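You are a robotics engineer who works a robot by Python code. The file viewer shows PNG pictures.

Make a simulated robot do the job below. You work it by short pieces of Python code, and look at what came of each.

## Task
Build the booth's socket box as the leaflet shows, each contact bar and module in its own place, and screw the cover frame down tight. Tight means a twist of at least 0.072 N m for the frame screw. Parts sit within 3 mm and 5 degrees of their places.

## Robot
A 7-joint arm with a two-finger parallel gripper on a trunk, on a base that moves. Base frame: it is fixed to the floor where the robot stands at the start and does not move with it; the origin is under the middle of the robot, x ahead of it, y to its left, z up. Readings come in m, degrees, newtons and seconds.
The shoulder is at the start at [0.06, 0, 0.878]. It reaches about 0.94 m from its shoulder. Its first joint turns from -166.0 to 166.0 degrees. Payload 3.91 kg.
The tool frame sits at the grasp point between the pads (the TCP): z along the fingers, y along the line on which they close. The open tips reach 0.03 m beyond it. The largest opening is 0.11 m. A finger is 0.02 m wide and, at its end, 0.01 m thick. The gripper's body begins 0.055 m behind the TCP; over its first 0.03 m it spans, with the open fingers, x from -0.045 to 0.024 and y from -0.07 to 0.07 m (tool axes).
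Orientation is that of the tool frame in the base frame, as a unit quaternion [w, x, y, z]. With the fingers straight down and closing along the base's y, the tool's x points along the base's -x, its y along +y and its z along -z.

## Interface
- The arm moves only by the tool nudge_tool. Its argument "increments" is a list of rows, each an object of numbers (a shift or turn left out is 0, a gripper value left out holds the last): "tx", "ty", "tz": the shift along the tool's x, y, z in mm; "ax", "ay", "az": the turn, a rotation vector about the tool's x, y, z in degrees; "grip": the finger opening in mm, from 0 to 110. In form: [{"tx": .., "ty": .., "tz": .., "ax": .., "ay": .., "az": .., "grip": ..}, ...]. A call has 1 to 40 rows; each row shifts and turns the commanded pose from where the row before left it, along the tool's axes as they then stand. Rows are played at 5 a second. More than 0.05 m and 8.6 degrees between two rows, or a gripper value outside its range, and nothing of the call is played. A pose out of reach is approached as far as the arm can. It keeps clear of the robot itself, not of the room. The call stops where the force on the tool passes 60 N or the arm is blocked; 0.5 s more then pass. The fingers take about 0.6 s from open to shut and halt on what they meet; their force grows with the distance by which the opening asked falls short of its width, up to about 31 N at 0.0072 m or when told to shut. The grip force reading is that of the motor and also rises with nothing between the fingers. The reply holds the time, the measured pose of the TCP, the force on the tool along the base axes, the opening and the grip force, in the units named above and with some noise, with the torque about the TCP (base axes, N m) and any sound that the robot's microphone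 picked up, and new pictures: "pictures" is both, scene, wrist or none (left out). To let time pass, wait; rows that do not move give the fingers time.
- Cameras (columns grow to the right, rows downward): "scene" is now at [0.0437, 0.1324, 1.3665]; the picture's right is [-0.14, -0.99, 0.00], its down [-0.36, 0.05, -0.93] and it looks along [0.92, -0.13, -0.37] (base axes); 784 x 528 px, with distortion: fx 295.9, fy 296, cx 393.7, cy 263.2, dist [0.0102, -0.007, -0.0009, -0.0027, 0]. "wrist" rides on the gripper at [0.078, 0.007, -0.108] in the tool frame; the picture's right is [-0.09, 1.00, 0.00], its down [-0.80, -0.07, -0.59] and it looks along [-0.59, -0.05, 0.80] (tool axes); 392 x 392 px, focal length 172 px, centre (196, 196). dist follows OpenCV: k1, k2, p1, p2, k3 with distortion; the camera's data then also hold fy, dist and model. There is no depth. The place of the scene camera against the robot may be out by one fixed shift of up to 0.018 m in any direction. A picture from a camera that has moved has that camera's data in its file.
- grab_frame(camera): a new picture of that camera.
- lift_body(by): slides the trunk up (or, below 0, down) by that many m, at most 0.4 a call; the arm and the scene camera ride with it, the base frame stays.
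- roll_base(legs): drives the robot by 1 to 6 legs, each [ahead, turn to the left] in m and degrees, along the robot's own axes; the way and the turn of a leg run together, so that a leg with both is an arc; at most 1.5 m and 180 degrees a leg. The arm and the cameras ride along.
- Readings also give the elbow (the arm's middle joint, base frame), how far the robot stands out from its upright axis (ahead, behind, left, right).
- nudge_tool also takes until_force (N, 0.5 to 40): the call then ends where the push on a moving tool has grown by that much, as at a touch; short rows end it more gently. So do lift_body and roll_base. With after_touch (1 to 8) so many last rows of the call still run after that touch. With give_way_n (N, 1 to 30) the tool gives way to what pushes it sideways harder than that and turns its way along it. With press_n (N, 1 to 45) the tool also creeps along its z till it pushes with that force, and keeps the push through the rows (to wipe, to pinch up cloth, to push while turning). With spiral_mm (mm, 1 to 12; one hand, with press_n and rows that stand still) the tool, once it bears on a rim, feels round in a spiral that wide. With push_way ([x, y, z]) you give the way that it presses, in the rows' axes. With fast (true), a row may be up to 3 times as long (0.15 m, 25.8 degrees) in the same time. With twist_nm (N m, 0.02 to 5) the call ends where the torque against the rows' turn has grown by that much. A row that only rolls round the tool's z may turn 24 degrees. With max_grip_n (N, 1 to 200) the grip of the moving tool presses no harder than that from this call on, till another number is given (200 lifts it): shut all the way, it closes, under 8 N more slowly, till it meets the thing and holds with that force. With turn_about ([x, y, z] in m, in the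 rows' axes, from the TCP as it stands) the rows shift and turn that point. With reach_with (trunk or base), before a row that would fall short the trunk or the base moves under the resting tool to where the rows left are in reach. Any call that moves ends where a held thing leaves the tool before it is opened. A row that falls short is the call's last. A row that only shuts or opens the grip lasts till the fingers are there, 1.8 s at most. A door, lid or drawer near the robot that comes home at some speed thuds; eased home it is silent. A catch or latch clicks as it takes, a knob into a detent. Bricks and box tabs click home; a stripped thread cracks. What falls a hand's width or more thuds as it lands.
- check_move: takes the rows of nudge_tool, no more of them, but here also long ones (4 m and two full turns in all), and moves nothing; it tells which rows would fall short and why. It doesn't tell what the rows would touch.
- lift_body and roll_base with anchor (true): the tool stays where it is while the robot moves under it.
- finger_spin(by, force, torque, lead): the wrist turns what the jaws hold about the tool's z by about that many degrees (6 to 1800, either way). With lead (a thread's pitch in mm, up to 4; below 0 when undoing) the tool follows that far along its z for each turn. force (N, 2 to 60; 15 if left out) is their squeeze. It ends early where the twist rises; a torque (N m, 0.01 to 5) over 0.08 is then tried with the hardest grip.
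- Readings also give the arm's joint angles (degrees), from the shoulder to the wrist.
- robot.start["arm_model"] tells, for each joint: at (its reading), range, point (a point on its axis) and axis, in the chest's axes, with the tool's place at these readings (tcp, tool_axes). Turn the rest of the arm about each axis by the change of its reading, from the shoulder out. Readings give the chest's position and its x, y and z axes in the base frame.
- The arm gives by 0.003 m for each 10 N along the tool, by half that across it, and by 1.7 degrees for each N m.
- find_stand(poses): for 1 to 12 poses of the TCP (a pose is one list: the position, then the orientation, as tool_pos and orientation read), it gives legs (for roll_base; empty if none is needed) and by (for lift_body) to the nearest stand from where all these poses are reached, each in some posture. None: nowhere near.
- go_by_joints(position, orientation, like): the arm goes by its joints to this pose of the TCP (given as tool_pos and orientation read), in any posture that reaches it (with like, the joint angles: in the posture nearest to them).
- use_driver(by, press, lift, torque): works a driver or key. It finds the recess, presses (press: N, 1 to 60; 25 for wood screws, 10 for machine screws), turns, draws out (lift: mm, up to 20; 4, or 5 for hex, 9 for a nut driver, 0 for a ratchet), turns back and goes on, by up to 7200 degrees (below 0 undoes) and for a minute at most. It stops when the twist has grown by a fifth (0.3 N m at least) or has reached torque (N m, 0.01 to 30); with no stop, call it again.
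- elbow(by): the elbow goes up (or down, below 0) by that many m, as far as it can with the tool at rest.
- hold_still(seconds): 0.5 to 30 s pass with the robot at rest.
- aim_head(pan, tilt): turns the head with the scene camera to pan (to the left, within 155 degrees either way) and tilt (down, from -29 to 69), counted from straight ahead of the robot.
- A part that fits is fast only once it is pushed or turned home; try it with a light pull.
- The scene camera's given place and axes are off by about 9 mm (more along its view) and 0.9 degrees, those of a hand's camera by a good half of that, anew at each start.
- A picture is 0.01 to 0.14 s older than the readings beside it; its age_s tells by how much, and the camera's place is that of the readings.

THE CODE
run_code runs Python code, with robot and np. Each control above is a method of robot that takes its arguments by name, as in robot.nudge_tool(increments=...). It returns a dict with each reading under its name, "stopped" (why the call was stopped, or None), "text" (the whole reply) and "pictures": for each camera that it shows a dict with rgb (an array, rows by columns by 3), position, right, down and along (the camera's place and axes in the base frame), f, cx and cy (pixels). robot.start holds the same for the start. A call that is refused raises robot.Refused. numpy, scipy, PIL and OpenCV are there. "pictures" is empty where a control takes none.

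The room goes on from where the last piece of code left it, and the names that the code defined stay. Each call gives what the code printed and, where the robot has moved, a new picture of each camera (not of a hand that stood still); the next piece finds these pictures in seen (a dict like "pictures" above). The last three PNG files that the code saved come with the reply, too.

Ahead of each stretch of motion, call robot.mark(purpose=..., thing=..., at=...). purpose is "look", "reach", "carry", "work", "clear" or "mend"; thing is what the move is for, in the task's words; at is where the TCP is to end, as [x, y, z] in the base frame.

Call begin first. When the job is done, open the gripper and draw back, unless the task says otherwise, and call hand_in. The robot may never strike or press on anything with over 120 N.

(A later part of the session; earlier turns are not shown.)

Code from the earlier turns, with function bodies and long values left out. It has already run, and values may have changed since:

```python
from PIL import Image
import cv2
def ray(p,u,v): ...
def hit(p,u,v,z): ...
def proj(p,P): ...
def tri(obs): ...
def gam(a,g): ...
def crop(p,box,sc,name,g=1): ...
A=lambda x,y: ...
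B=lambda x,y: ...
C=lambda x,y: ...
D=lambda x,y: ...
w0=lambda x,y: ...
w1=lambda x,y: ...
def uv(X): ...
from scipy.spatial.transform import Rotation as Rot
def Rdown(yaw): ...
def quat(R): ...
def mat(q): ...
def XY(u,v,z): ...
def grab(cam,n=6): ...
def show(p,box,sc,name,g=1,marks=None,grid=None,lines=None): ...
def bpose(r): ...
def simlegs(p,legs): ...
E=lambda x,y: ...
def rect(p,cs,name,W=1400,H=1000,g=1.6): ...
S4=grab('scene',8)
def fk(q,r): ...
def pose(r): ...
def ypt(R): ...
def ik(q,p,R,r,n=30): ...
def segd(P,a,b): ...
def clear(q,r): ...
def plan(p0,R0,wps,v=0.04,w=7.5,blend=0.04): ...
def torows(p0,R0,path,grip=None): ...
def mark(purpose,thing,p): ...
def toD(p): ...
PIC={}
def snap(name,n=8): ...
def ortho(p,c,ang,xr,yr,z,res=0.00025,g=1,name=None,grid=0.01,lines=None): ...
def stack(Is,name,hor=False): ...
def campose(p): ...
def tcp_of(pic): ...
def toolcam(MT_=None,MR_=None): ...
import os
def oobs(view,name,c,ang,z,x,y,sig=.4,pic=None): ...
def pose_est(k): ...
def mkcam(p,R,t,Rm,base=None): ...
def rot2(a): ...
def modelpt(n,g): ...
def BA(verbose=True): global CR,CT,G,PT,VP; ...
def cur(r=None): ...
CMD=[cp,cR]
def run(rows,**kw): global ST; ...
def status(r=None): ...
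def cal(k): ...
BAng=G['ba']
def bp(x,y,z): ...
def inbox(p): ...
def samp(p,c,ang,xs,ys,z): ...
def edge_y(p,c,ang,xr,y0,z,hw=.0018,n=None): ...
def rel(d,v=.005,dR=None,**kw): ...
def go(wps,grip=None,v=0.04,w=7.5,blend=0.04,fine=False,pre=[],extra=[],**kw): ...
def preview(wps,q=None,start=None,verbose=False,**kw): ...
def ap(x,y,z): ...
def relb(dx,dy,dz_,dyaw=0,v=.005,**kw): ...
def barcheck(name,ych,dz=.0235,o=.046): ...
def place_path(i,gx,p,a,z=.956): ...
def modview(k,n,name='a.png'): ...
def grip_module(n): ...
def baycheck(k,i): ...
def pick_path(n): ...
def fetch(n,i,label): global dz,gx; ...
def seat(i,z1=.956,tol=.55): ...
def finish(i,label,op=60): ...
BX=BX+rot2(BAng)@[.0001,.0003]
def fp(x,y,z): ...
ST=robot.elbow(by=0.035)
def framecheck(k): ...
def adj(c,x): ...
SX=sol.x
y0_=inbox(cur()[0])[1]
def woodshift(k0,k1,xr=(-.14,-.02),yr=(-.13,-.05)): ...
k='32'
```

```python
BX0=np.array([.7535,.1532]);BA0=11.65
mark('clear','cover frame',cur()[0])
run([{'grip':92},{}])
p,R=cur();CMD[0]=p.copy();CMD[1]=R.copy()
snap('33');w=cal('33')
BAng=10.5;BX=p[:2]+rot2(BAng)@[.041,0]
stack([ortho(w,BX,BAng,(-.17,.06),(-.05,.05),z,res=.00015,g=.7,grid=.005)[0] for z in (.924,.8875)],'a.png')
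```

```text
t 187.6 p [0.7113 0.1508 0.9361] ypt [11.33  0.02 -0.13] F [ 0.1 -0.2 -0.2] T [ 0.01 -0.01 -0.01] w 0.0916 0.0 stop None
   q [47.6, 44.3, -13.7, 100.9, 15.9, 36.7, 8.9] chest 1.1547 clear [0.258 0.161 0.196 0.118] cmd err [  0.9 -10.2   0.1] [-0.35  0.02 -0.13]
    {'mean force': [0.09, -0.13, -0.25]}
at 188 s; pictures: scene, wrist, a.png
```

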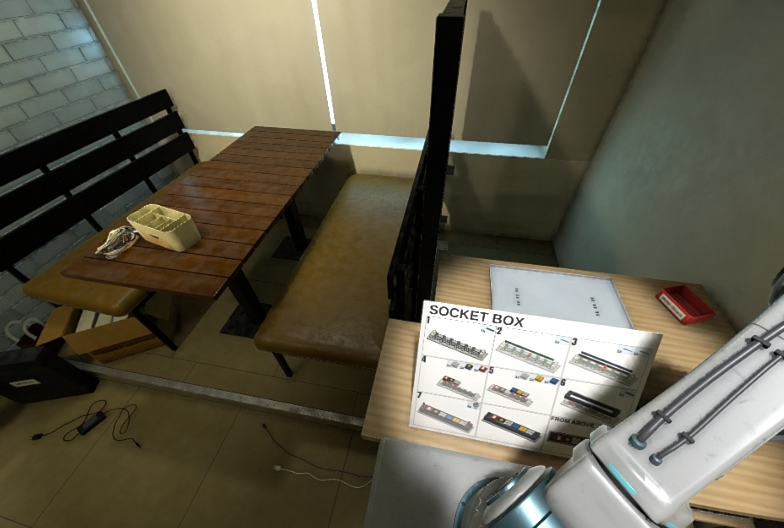

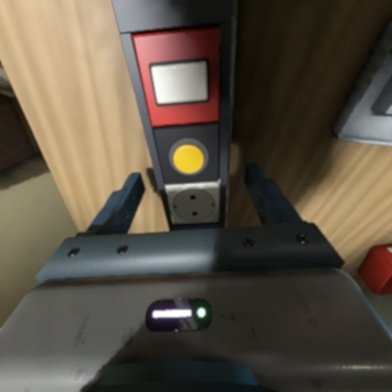

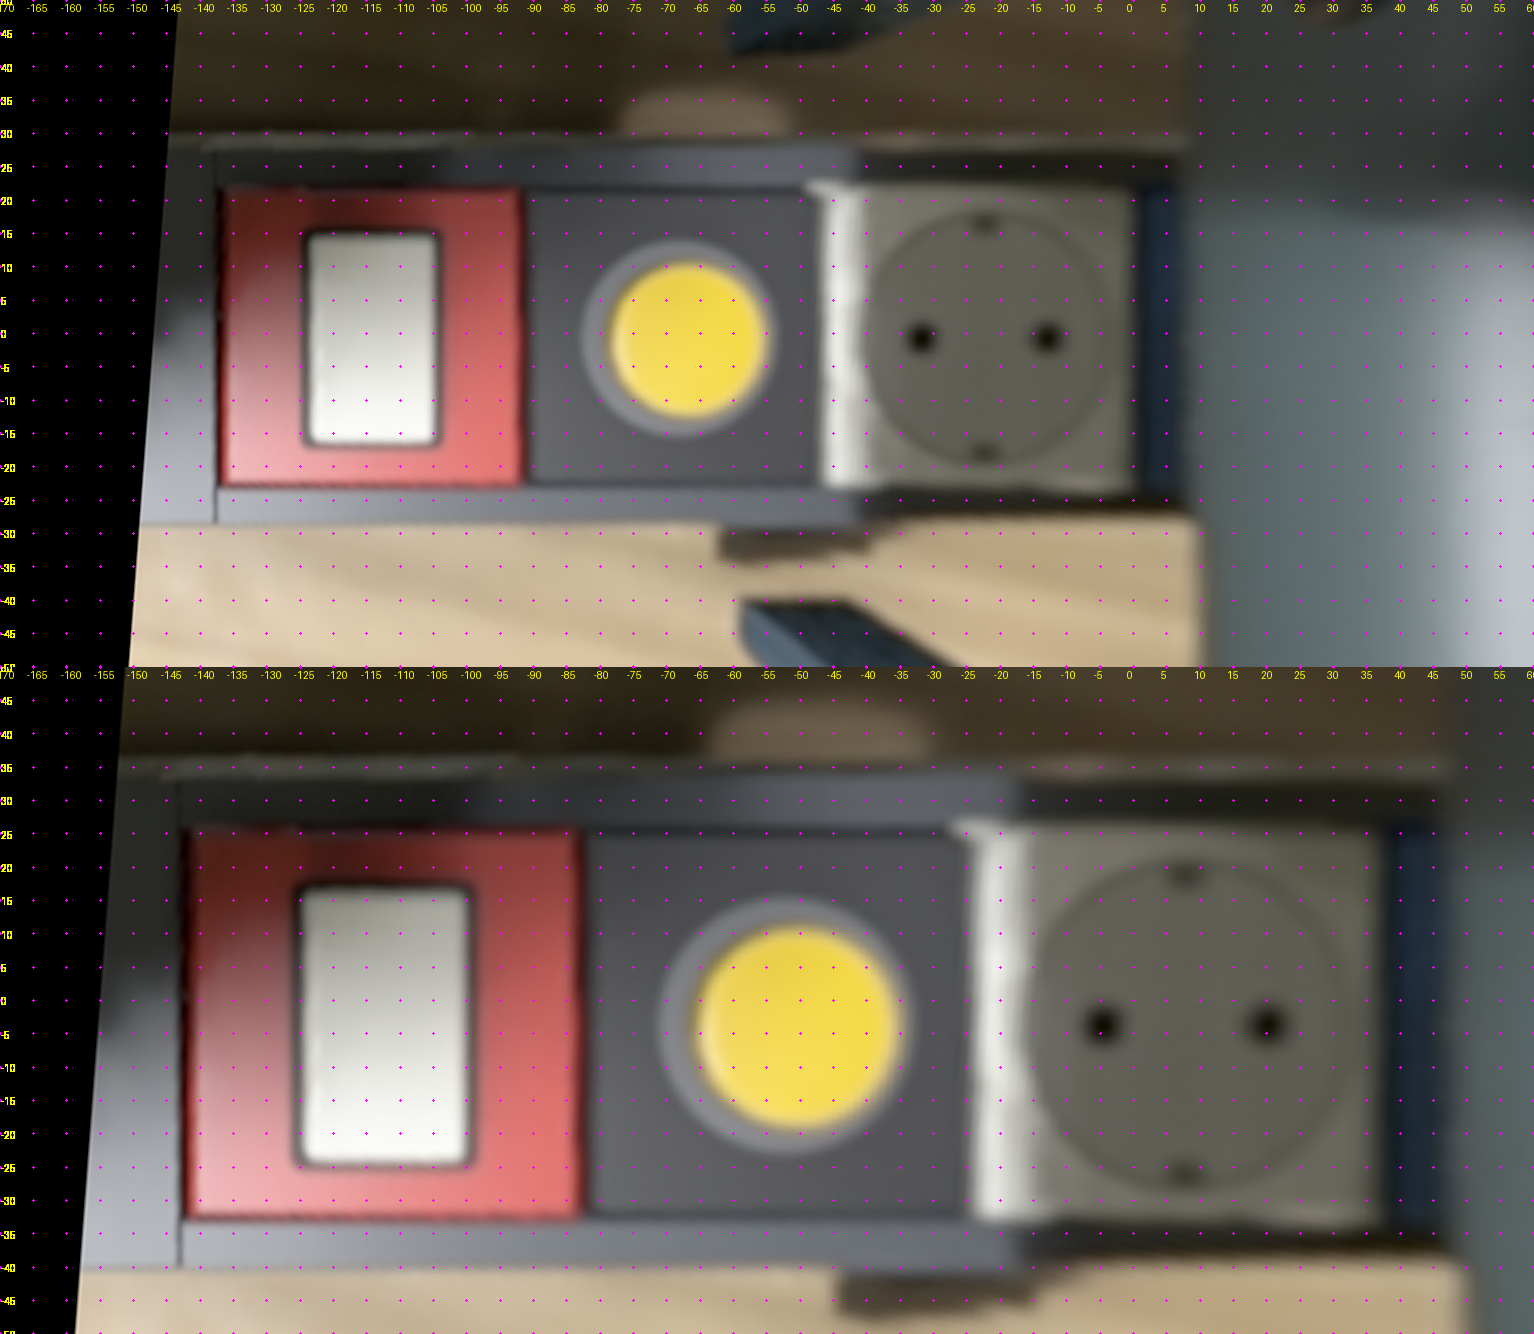

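```python
BX=BX+rot2(BAng)@[.0003,-.0007];BAng=10.45
mark('reach','base plate of the socket box',bp(0,0,.912))
go([(bp(0.0005,0,.925),Rdown(BAng)),(bp(0.0005,0,.919),Rdown(BAng))],v=.02,blend=.005)
relb(0,0,-11,0,v=.003,until_force=4)
print(inbox(cur()[0]))
```

```text
t 189.1 p [0.7527 0.1577 0.9184] ypt [10.9   0.   -0.14] F [0.  0.3 0.2] T [-0.03 -0.04 -0.01] w 0.0916 0.1 stop None
   q [50.0, 50.3, -13.6, 91.7, 16.1, 40.0, 8.4] chest 1.1547 clear [0.24  0.172 0.237 0.161] cmd err [ 0.2 -0.  -0.6] [ 0.45  0.   -0.14]
t 191.1 p [0.7523 0.1585 0.9108] ypt [10.84  0.01 -0.06] F [-0.8  0.2  1.5] T [0. 0. 0.] w 0.0916 0.1 stop stopped in row 6: the force on the tool changed by as much as was asked; the commanded pose now lies on the row's line, as far along as the tool got
   q [50.2, 51.2, -13.3, 91.6, 16.4, 39.2, 8.2] chest 1.1547 clear [0.237 0.169 0.237 0.161] cmd err [-0.2  0.7  2.8] [ 0.39  0.01 -0.06]
    {'stopped in row 6': "the force on the tool changed by as much as was asked; the commanded pose now lies on the row's line, as far along as the tool got"}
[0.0004 0.0008 0.9108]
at 191 s; pictures: scene, wrist
```

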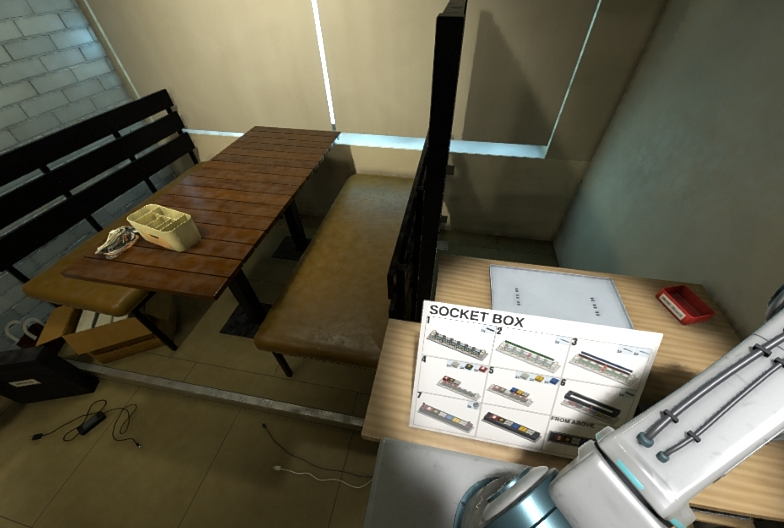

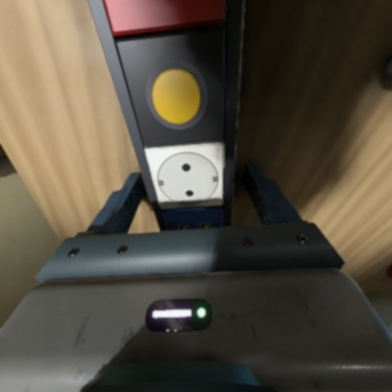

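```python
CMD[1]=Rot.from_euler('z',.3,degrees=True).as_matrix()@CMD[1]
relb(0,-.5,1.6,-.3,extra=[{'grip':0}])
assert .07<ST['gripper_width']<.08
mark('carry','socket box, away from the wall',[.71,.15,.912])
run([{'tz':-2.5}]*3+[{},{}])
```

```text
t 192.5 p [0.7527 0.1568 0.9103] ypt [10.66  0.   -0.09] F [-1.6  0.1  1.3] T [ 0.49  0.3  -0.09] w 0.0748 31.0 stop None
   q [50.2, 51.1, -13.4, 91.6, 16.4, 39.3, 8.4] chest 1.1547 clear [0.237 0.17  0.237 0.162] cmd err [ 0.1 -0.5 -1.5] [ 0.21  0.   -0.09]
t 193.6 p [0.7537 0.158  0.9129] ypt [10.68 -0.05 -0.21] F [ -0.6   0.2 -18.7] T [ 0.   -0.05  0.01] w 0.0748 30.9 stop None
   q [50.2, 50.8, -13.5, 91.7, 16.3, 39.5, 8.4] chest 1.1538 clear [0.236 0.17  0.238 0.163] cmd err [ 1.1  0.7 -6.4] [ 0.23 -0.06 -0.21]
    {'mean force': [-0.11, 0.21, -18.48]}
at 194 s; pictures: scene, wrist
```

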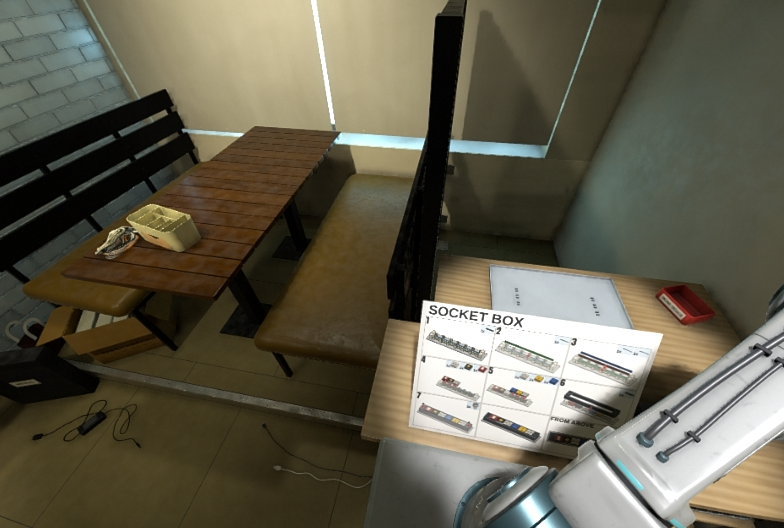

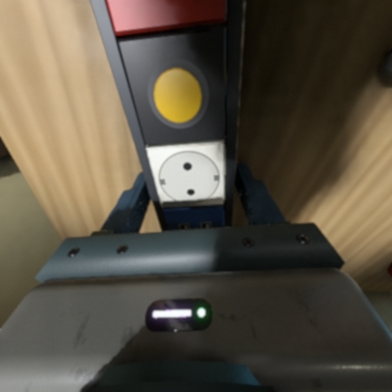

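```python
go([([.7105,.1495,CMD[0][2]+.001],Rdown(38.5))],v=.007,w=4,until_force=10)
snap('34')
```

```text
t 196.8 p [0.7112 0.1494 0.9202] ypt [38.3   0.08 -0.16] F [ -0.6   0.8 -19.9] T [ 0.01 -0.03  0.02] w 0.0748 31.2 stop None
   q [52.7, 45.2, -6.9, 101.4, 8.6, 33.9, -12.4] chest 1.1539 clear [0.26  0.161 0.195 0.129] cmd err [ 0.7 -0.1  0. ] [-0.2   0.08 -0.16]
at 197 s; pictures: scene, wrist
```

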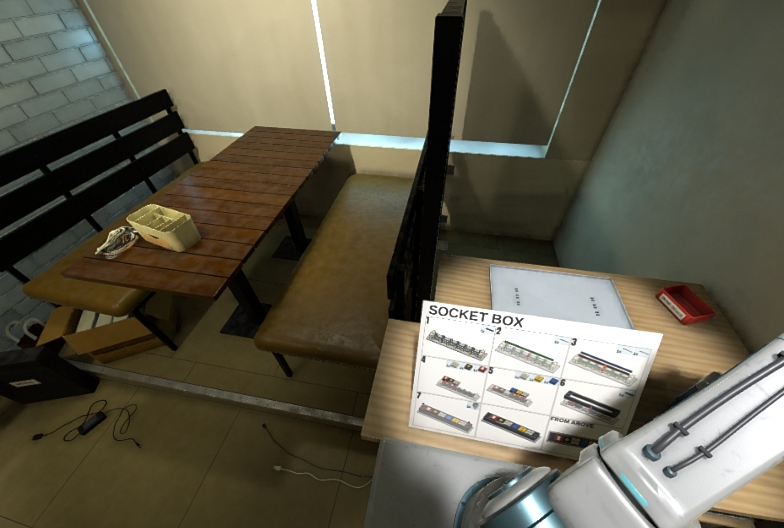

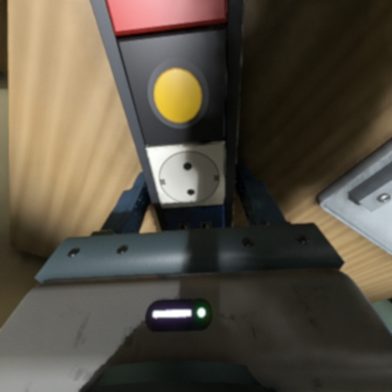

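```python
relb(0,0,-17,0,v=.002,until_force=17)
```

```text
t 199.7 p [0.7108 0.1499 0.9113] ypt [38.27  0.07 -0.09] F [ -2.2   0.9 -16.3] T [-0.08 -0.03  0.01] w 0.0748 31.5 stop stopped in row 11: the force on the tool changed by as much as was asked; the commanded pose now lies on the row's line, as far along as the tool got
   q [52.8, 46.2, -6.7, 101.2, 8.8, 33.0, -12.5] chest 1.1537 clear [0.257 0.158 0.194 0.128] cmd err [0.3 0.4 8. ] [-0.23  0.06 -0.09]
    {'stopped in row 11': "the force on the tool changed by as much as was asked; the commanded pose now lies on the row's line, as far along as the tool got"}
at 200 s; pictures: scene, wrist
```

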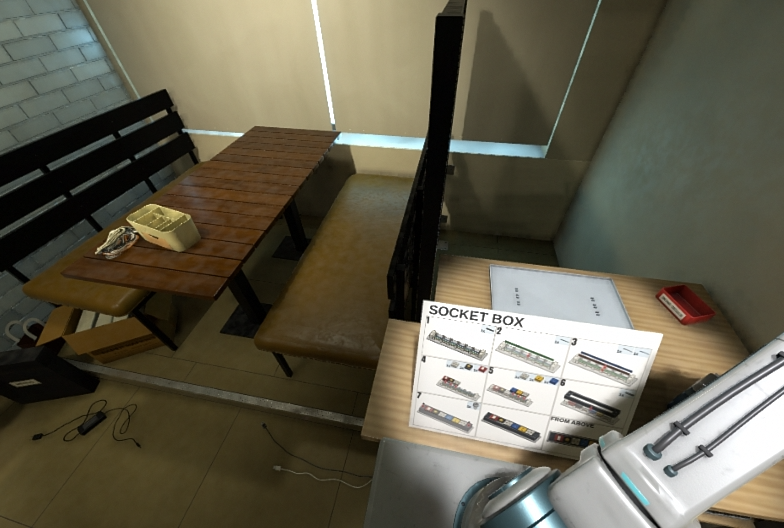

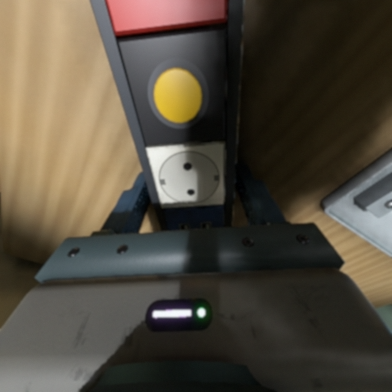

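```python
p,R=cur();BX=p[:2].copy();BAng=38.25
mark('clear','base plate of the socket box',bp(0,0,.985))
run([{'grip':88},{}])
snap('35')
ims=[]
for k in ['2','22','hblack','27','34','35','gblue','gblack']:
    w=cal(k);u,v=proj(w,[.625,.304,.899])[0].astype(int);u=min(max(u,25),367);v=min(max(v,25),367)
    show(w,(u-25,v-25,u+25,v+25),8,'t.png',.7,grid=10);ims.append(Image.open('t.png').copy())
stack(ims[:4],'t.png',True);I1=Image.open('t.png').copy();stack(ims[4:],'t.png',True);stack([I1,Image.open('t.png')],'a.png');os.remove('t.png')
show(S4,(465,392,490,417),30,'b.png',1.3)
```

```text
t 202.0 p [0.7115 0.1496 0.9103] ypt [38.28  0.   -0.19] F [0.9 0.7 0.1] T [ 0.03 -0.01 -0.01] w 0.0877 0.1 stop None
   q [52.8, 46.5, -6.7, 100.9, 8.8, 33.2, -12.5] chest 1.1536 clear [0.258 0.159 0.195 0.129] cmd err [ 1.   0.1 -0.9] [-0.22  0.   -0.19]
    {'mean force': [-0.18, -0.14, -1.59]}
at 202 s; pictures: scene, wrist, a.png, b.png
```

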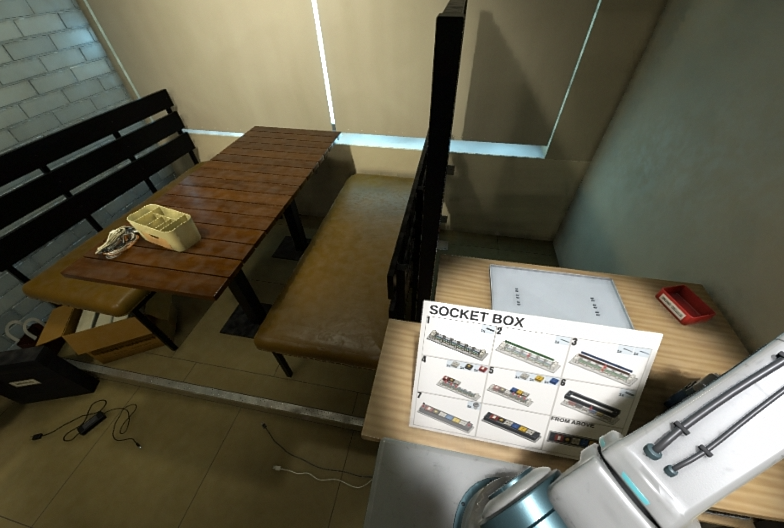

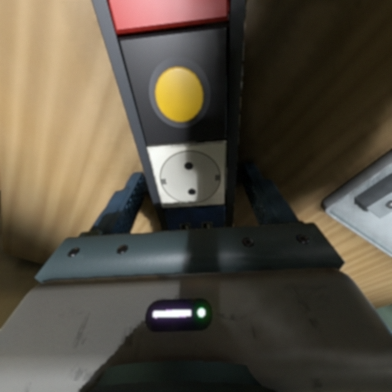

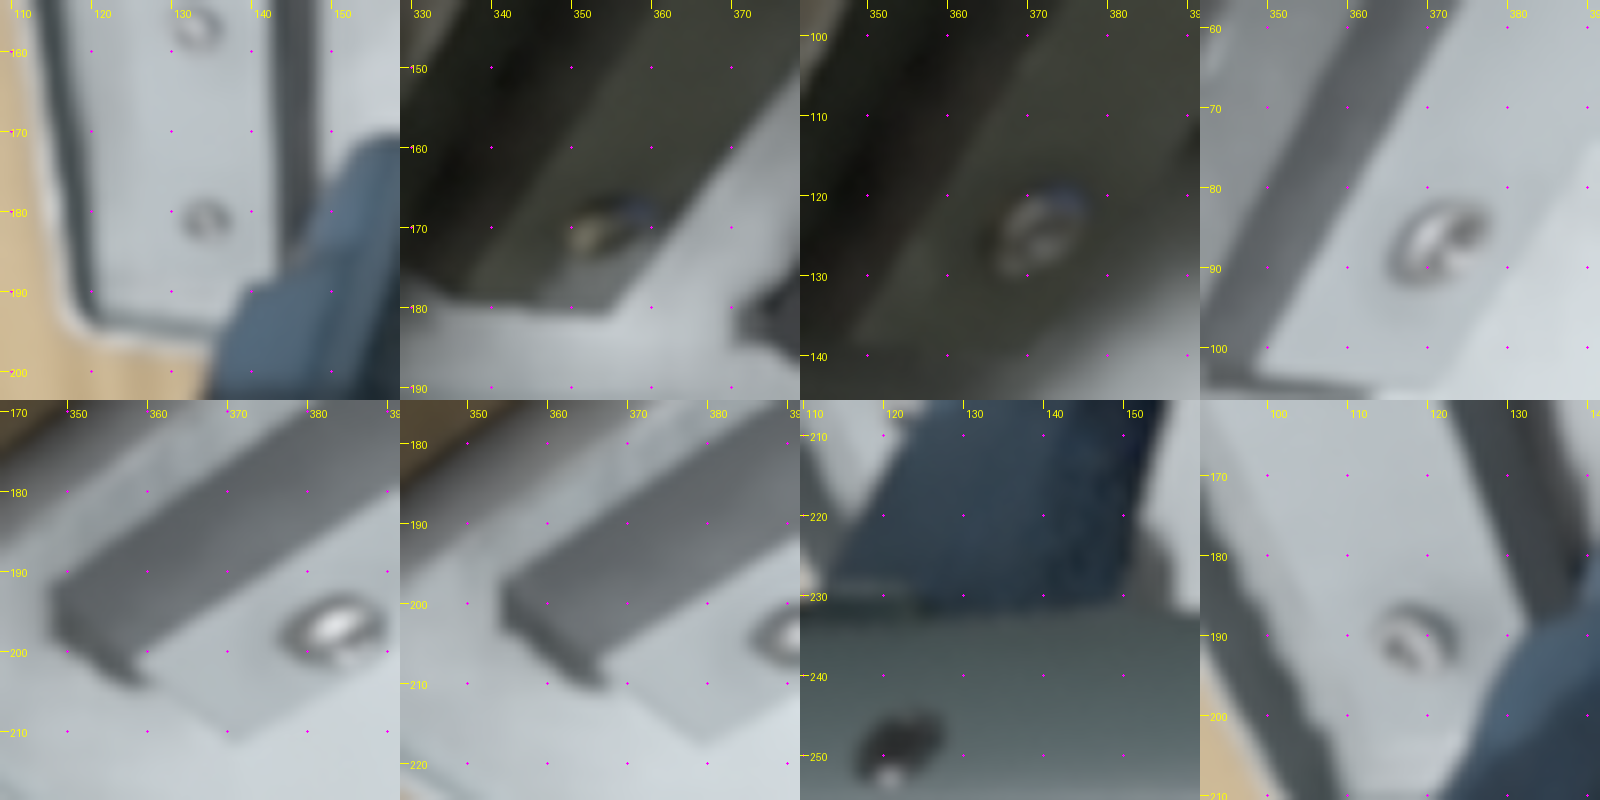

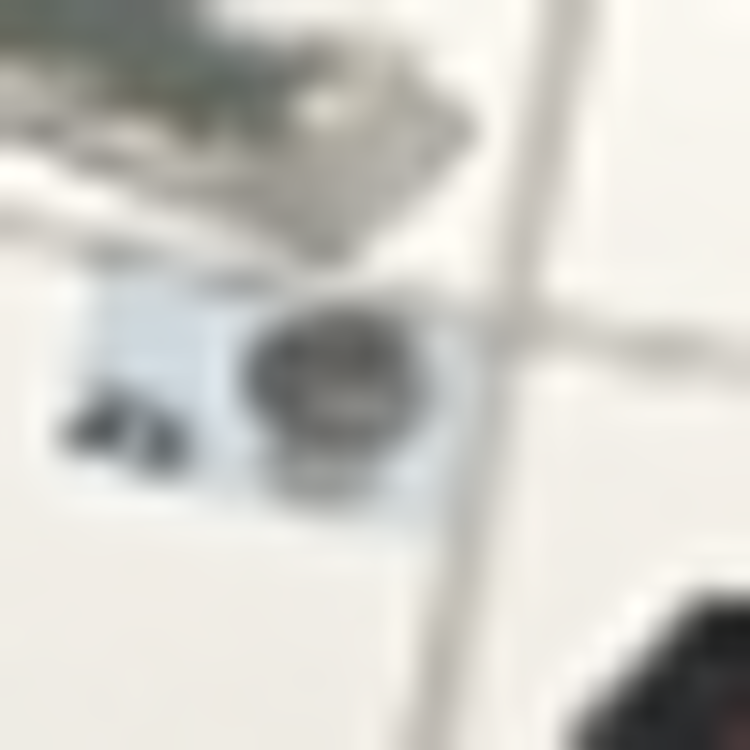

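```python
X,e=tri([(cal('2'),134.5,181),(cal('22'),355,170),(cal('hblack'),371.5,124.5),(cal('27'),371.3,87),(cal('34'),383.2,197.3),(cal('gblack'),118.3,190.5)]);print(X,e)
SC2=X.copy()
wp=[(bp(0,0,.975),Rdown(38.3)),([X[0],X[1],.975],Rdown(38.3)),([X[0],X[1],.94],Rdown(38.3))]
preview(wp)
mark('reach','frame screw',[X[0],X[1],.927])
go(wp,grip=(4,18),v=.03,blend=.02)
snap('36',16);w=cal('36')
stack([ortho(w,X[:2],38.3,(-.05,.03),(-.03,.04),z,res=.0001,g=.7,grid=.005)[0] for z in (.899,)],'a.png')
print(hit(cal('0'),206.5,85,.883),hit(cal('0'),213.5,155.5,1.137))
```

```text
[0.6279 0.3045 0.9006] [array([-0. ,  0.3]), array([-0.3,  0.4]), array([-0.7,  0.4]), array([ 0.4, -1. ]), array([0.5, 0.3]), array([ 0.2, -0.5])]
9 rows; min clear [0.221 0.109 0.156 0.093] q [34. 48. -8. 91.  9. 42.  6.] elbow [0.446 0.118 1.382] margin [112.  70. 139.  46. 155.  70. 160.]
t 204.7 p [0.6296 0.3047 0.94  ] ypt [38.27  0.11 -0.11] F [ 0.9  0.7 -0.6] T [0. 0. 0.] w 0.018 0.1 stop None
   q [34.3, 47.7, -8.0, 91.3, 8.7, 41.6, 6.1] chest 1.1536 clear [0.221 0.109 0.165 0.125] cmd err [ 1.7  0.1 -0. ] [-0.03  0.11 -0.11]
[0.517 0.031 0.883] [0.5158 0.1883 1.137 ]
at 205 s; pictures: scene, wrist, a.png
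```

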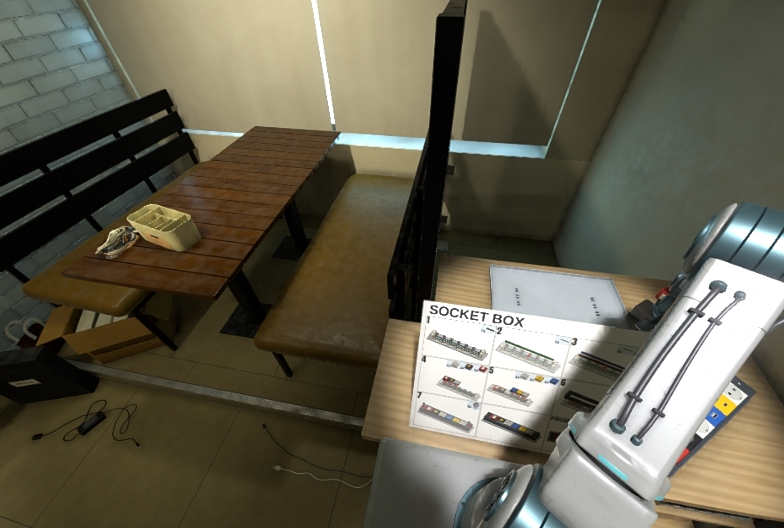

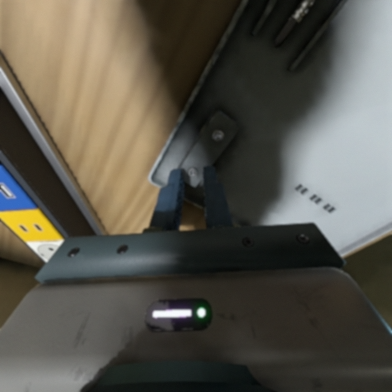

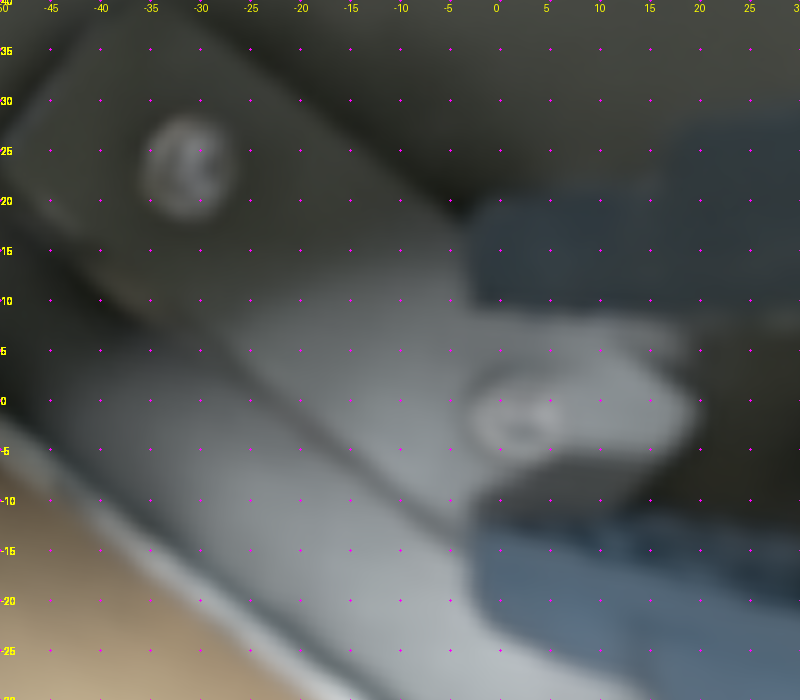

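```python
SC1=np.r_[X[:2]+rot2(38.3)@[-.0319,.023],.9006];print(SC1)
relb(-.5,-.2,-17,0,v=.003,until_force=3)
snap('37',8)
ortho(cal('37'),X[:2],38.3,(-.05,.03),(-.03,.04),.9,res=.0001,g=.7,grid=.005,name='a.png');
```

```text
[0.5886 0.3028 0.9006]
t 206.5 p [0.6277 0.3051 0.9301] ypt [38.31  0.11 -0.08] F [0.  0.9 0.6] T [0.02 0.   0.02] w 0.018 0.0 stop stopped in row 7: the force on the tool changed by as much as was asked; the commanded pose now lies on the row's line, as far along as the tool got
   q [34.3, 48.7, -7.8, 91.3, 8.9, 40.5, 6.0] chest 1.1536 clear [0.217 0.104 0.165 0.13 ] cmd err [0.1 1.  7.1] [ 0.01  0.1  -0.08]
    {'stopped in row 7': "the force on the tool changed by as much as was asked; the commanded pose now lies on the row's line, as far along as the tool got"}
at 206 s; pictures: scene, wrist, a.png
```

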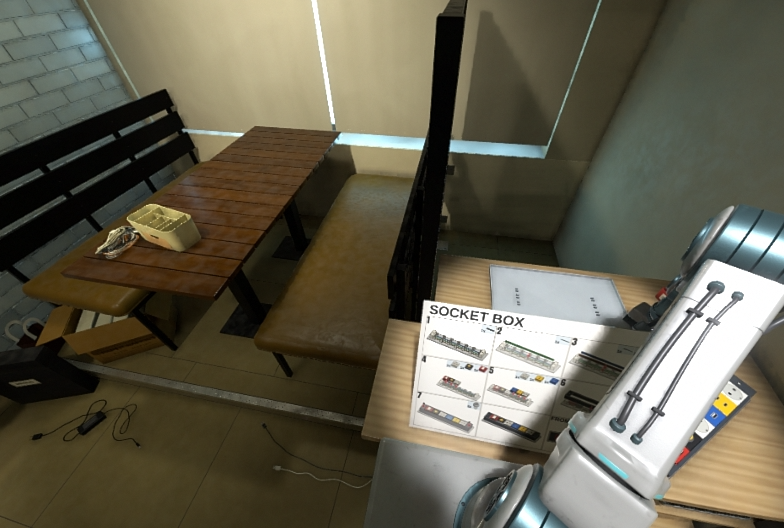

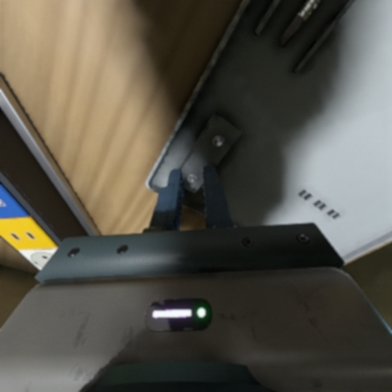

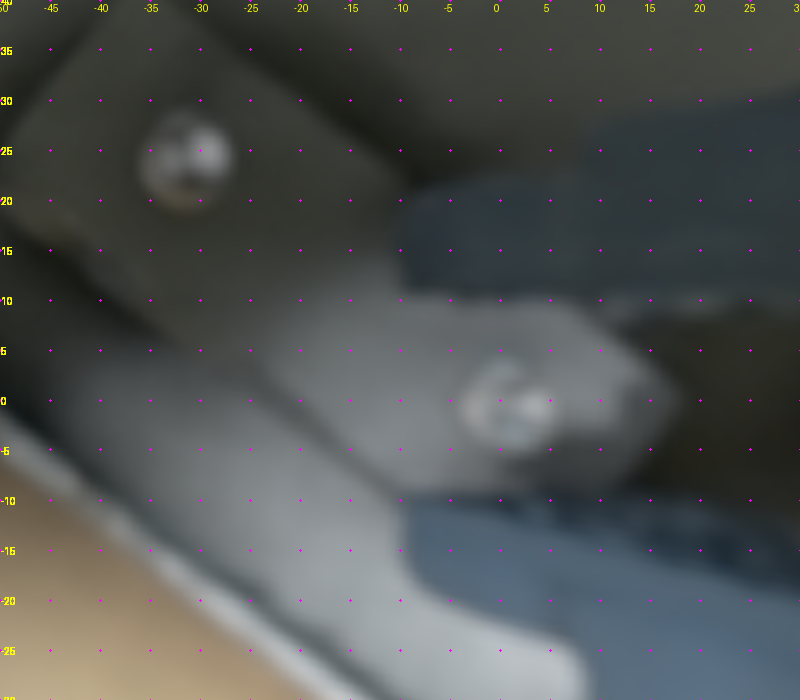

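```python
relb(0,-1.0,.2,0,extra=[{'grip':0}])
snap('38',8)
wd=ST['gripper_width']
if .005<wd<.011:
    mark('carry','frame screw',bp(.154,0,.96))
    relb(0,0,30,0,v=.008)
    snap('39',12)
def toolview(k,name=None,z=.0292,g=.7):
    w=mkcam(np.zeros(3),Rdown(0),CT,CR,PIC[k]);return ortho(w,(0,0),0,(-.025,.02),(-.015,.015),-z,res=.00006,g=g,grid=.005,name=name)[0]
stack([toolview(k) for k in ('38','39') if k in PIC],'a.png',True)
```

```text
t 207.1 p [0.6282 0.304  0.9302] ypt [38.2   0.06 -0.03] F [-0.1  0.2  0.4] T [ 0.02  0.   -0.01] w 0.0076 30.6 stop None
   q [34.5, 48.6, -7.8, 91.5, 9.0, 40.5, 5.9] chest 1.1536 clear [0.217 0.104 0.164 0.128] cmd err [-0.1  0.7  0.1] [-0.1   0.06 -0.03]
t 208.7 p [0.6287 0.3035 0.9599] ypt [38.26  0.12 -0.11] F [-0.6  1.1  0.7] T [0.01 0.01 0.  ] w 0.0076 31.2 stop None
   q [34.2, 45.6, -8.3, 91.5, 8.5, 43.5, 6.1] chest 1.1536 clear [0.23  0.12  0.164 0.115] cmd err [ 0.5  0.2 -0.1] [-0.04  0.12 -0.11]
at 209 s; pictures: scene, wrist, a.png
```

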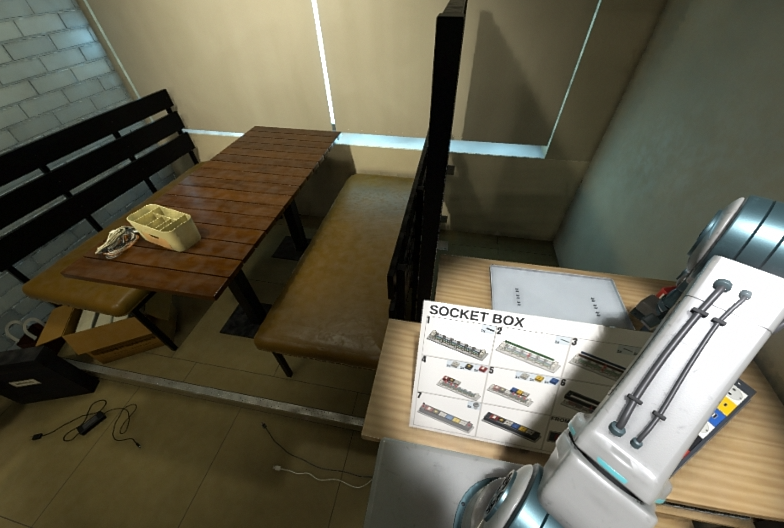

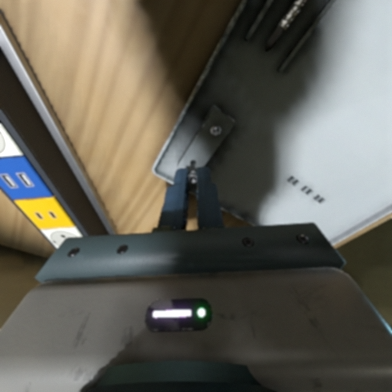

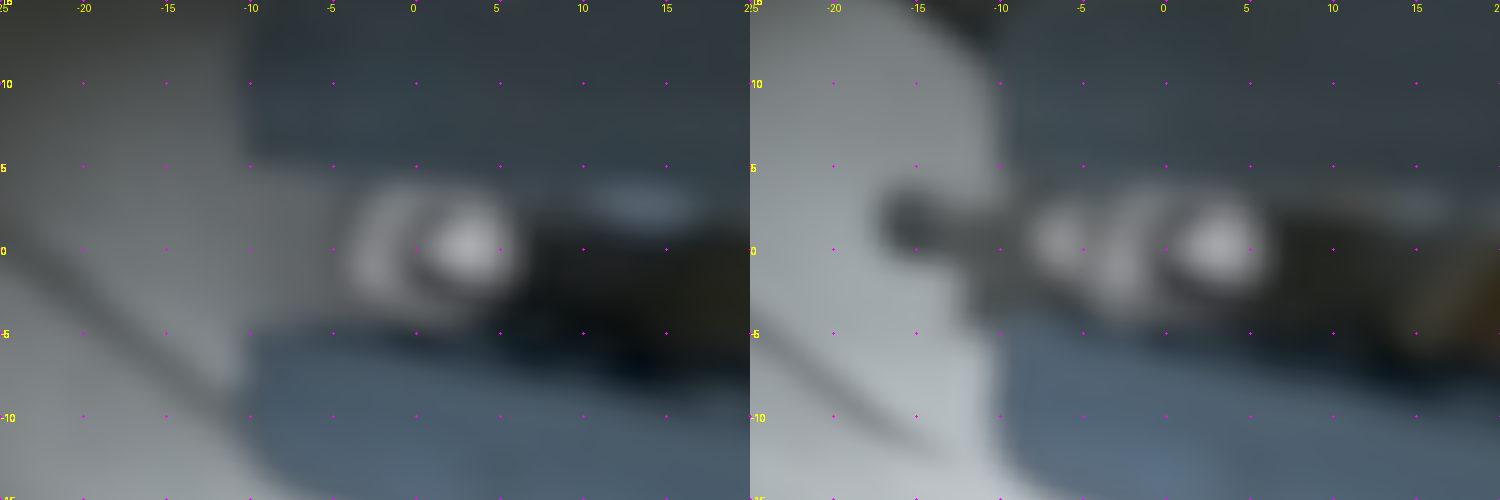

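```python
import inspect
print(CMD, cur())
print(BX,BAng)
```

```text
[array([0.6282, 0.3033, 0.96  ]), array([[-0.7848, -0.6198,  0.    ],
       [-0.6198,  0.7848,  0.    ],
       [-0.    , -0.    , -1.    ]])] (array([0.6287, 0.3035, 0.9599]), array([[-0.7852, -0.6193,  0.0021],
       [-0.6193,  0.7852, -0.0019],
       [-0.0005, -0.0028, -1.    ]]))
[0.7108 0.1499] 38.25
at 209 s; pictures: none, as the robot has not moved
```

```python
snap('c0')
show(PIC['c0'],(0,0,392,392),2.5,'a.png',g=.8,marks=proj(cal('c0'),[bp(.154,0,.921),bp(-.154,0,.921)]))
show(PIC['sc0'],(0,0,784,528),1.5,'b.png',g=.8,marks=proj(adj(PIC['sc0'],SX),[bp(.154,0,.921),bp(-.154,0,.921)]))
toolview('c0','c.png')
print(ST['text'])
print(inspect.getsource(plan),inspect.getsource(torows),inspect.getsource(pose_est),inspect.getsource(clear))
```

```text
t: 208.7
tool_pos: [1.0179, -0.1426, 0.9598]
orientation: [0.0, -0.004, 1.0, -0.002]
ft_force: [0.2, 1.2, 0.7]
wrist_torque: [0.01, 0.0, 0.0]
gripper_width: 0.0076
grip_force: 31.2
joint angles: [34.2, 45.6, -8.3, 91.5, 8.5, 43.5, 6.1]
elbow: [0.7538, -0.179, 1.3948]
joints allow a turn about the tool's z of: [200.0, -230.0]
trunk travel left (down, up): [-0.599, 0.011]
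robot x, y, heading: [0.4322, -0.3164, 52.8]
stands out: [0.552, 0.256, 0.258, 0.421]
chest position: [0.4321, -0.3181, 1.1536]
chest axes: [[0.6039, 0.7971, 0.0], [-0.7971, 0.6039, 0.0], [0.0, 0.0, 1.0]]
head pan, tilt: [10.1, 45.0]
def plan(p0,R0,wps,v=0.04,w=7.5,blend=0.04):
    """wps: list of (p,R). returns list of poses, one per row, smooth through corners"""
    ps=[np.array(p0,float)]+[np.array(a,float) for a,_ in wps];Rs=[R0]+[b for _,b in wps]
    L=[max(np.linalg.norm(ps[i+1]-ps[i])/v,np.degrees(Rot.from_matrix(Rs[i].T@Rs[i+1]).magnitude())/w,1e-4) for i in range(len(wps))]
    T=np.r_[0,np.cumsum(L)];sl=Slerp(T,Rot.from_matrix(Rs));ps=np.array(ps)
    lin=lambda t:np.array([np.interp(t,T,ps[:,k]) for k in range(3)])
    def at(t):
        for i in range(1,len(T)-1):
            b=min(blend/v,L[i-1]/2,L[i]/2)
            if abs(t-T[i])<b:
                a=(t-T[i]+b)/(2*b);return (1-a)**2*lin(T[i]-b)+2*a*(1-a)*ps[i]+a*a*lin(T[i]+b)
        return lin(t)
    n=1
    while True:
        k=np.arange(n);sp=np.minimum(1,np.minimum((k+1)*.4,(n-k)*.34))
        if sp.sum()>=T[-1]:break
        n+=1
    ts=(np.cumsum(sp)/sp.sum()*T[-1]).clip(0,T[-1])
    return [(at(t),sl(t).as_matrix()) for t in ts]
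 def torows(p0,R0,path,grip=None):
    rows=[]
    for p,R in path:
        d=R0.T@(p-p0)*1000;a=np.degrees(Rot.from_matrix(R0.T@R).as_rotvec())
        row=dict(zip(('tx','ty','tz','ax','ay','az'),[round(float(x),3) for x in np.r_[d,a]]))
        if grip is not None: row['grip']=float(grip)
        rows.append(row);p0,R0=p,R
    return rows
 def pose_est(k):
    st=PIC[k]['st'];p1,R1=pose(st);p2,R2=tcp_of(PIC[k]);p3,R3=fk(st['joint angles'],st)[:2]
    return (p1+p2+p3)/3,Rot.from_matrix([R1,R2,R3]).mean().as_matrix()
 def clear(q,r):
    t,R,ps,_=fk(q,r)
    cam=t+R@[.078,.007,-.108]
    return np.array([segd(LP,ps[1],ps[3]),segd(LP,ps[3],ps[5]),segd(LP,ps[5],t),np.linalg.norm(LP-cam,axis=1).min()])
at 209 s; pictures: a.png, b.png, c.png
```

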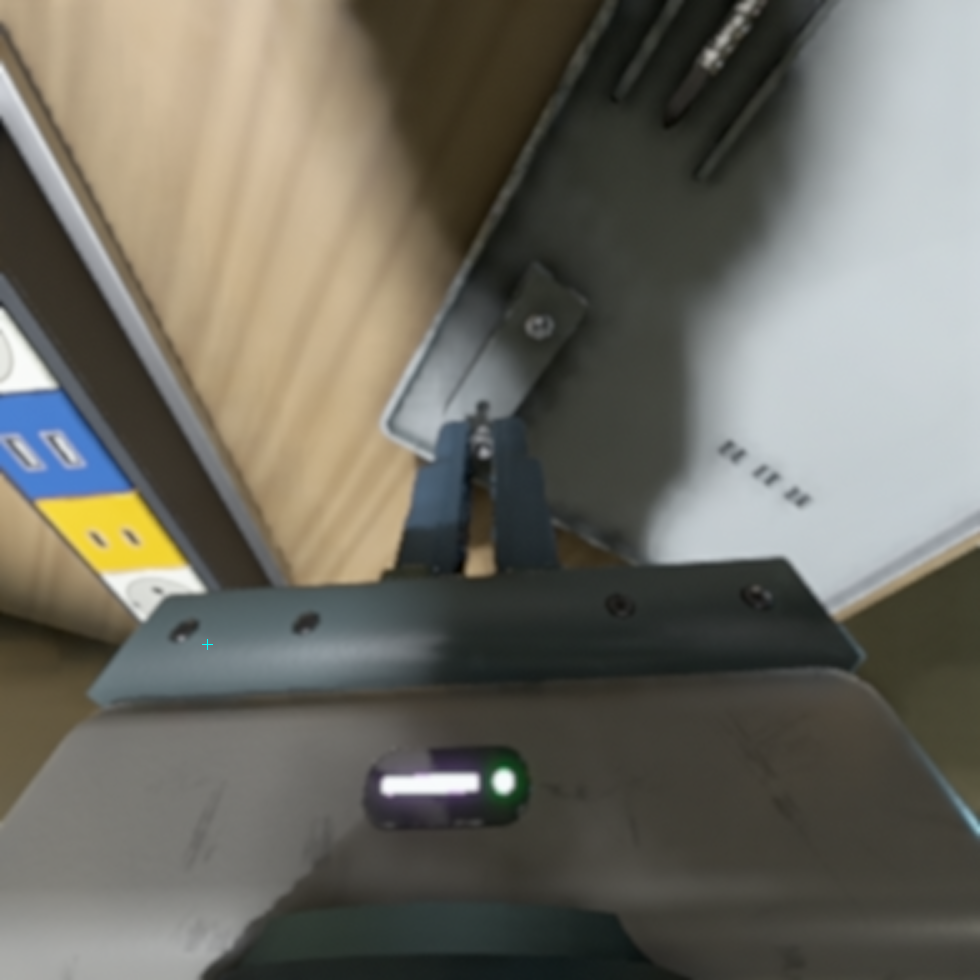

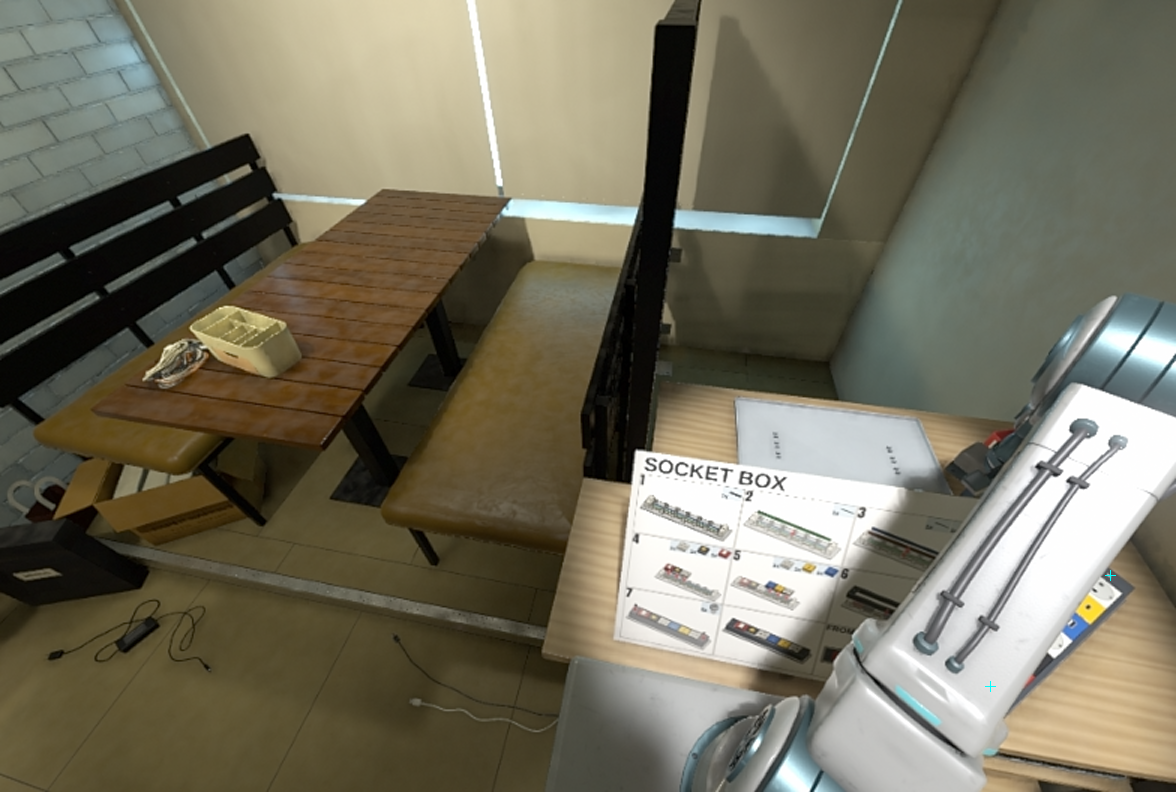

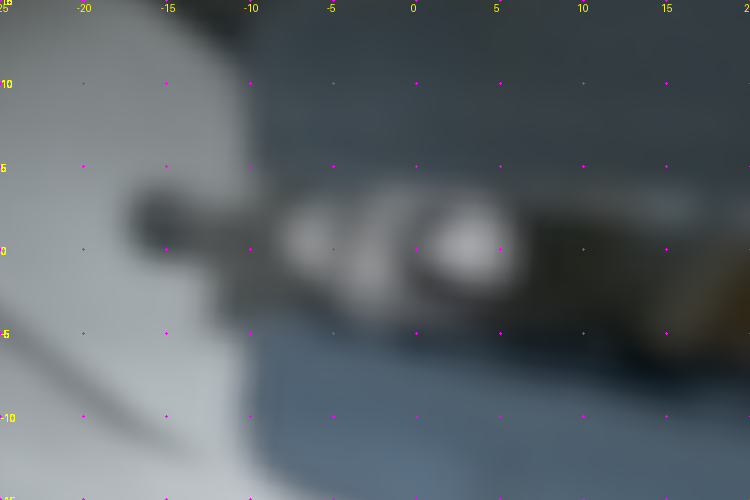

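```python
R=Rdown(38.3)
H2=bp(.154,0,.985)
wps=[(np.r_[CMD[0][:2]+[.004,0],.995],R),(np.r_[H2[:2]-[.02,-.005],.995],R),(H2-np.r_[rot2(BAng)@[.0005,0],0],R)]
preview(wps)
mark('carry','frame screw',bp(.154,0,.962))
go(wps,v=.035,blend=.03)
snap('h2a')
w=cal('h2a')
show(PIC['h2a'],(0,0,392,392),2.5,'a.png',g=.8,marks=proj(w,[bp(.154,0,.921)]))
ortho(w,BX,BAng,(.11,.18),(-.04,.04),.921,res=.0001,g=.7,grid=.005,name='b.png');
```

```text
8 rows; min clear [0.2   0.129 0.165 0.106] q [53. 60. -9. 57.  8. 63. -8.] elbow [0.548 0.076 1.313] margin [111.  58. 138.  55. 156.  52. 164.]
t 210.8 p [0.832  0.2445 0.9854] ypt [38.22  0.02 -0.05] F [ 0.2  0.1 -1. ] T [-0.   -0.01  0.02] w 0.0076 30.7 stop None
   q [52.6, 59.6, -8.7, 57.5, 8.4, 63.5, -8.4] chest 1.1536 clear [0.2   0.185 0.323 0.255] cmd err [ 0.7 -0.4  0.4] [-0.08  0.02 -0.05]
at 211 s; pictures: scene, wrist, a.png, b.png
```

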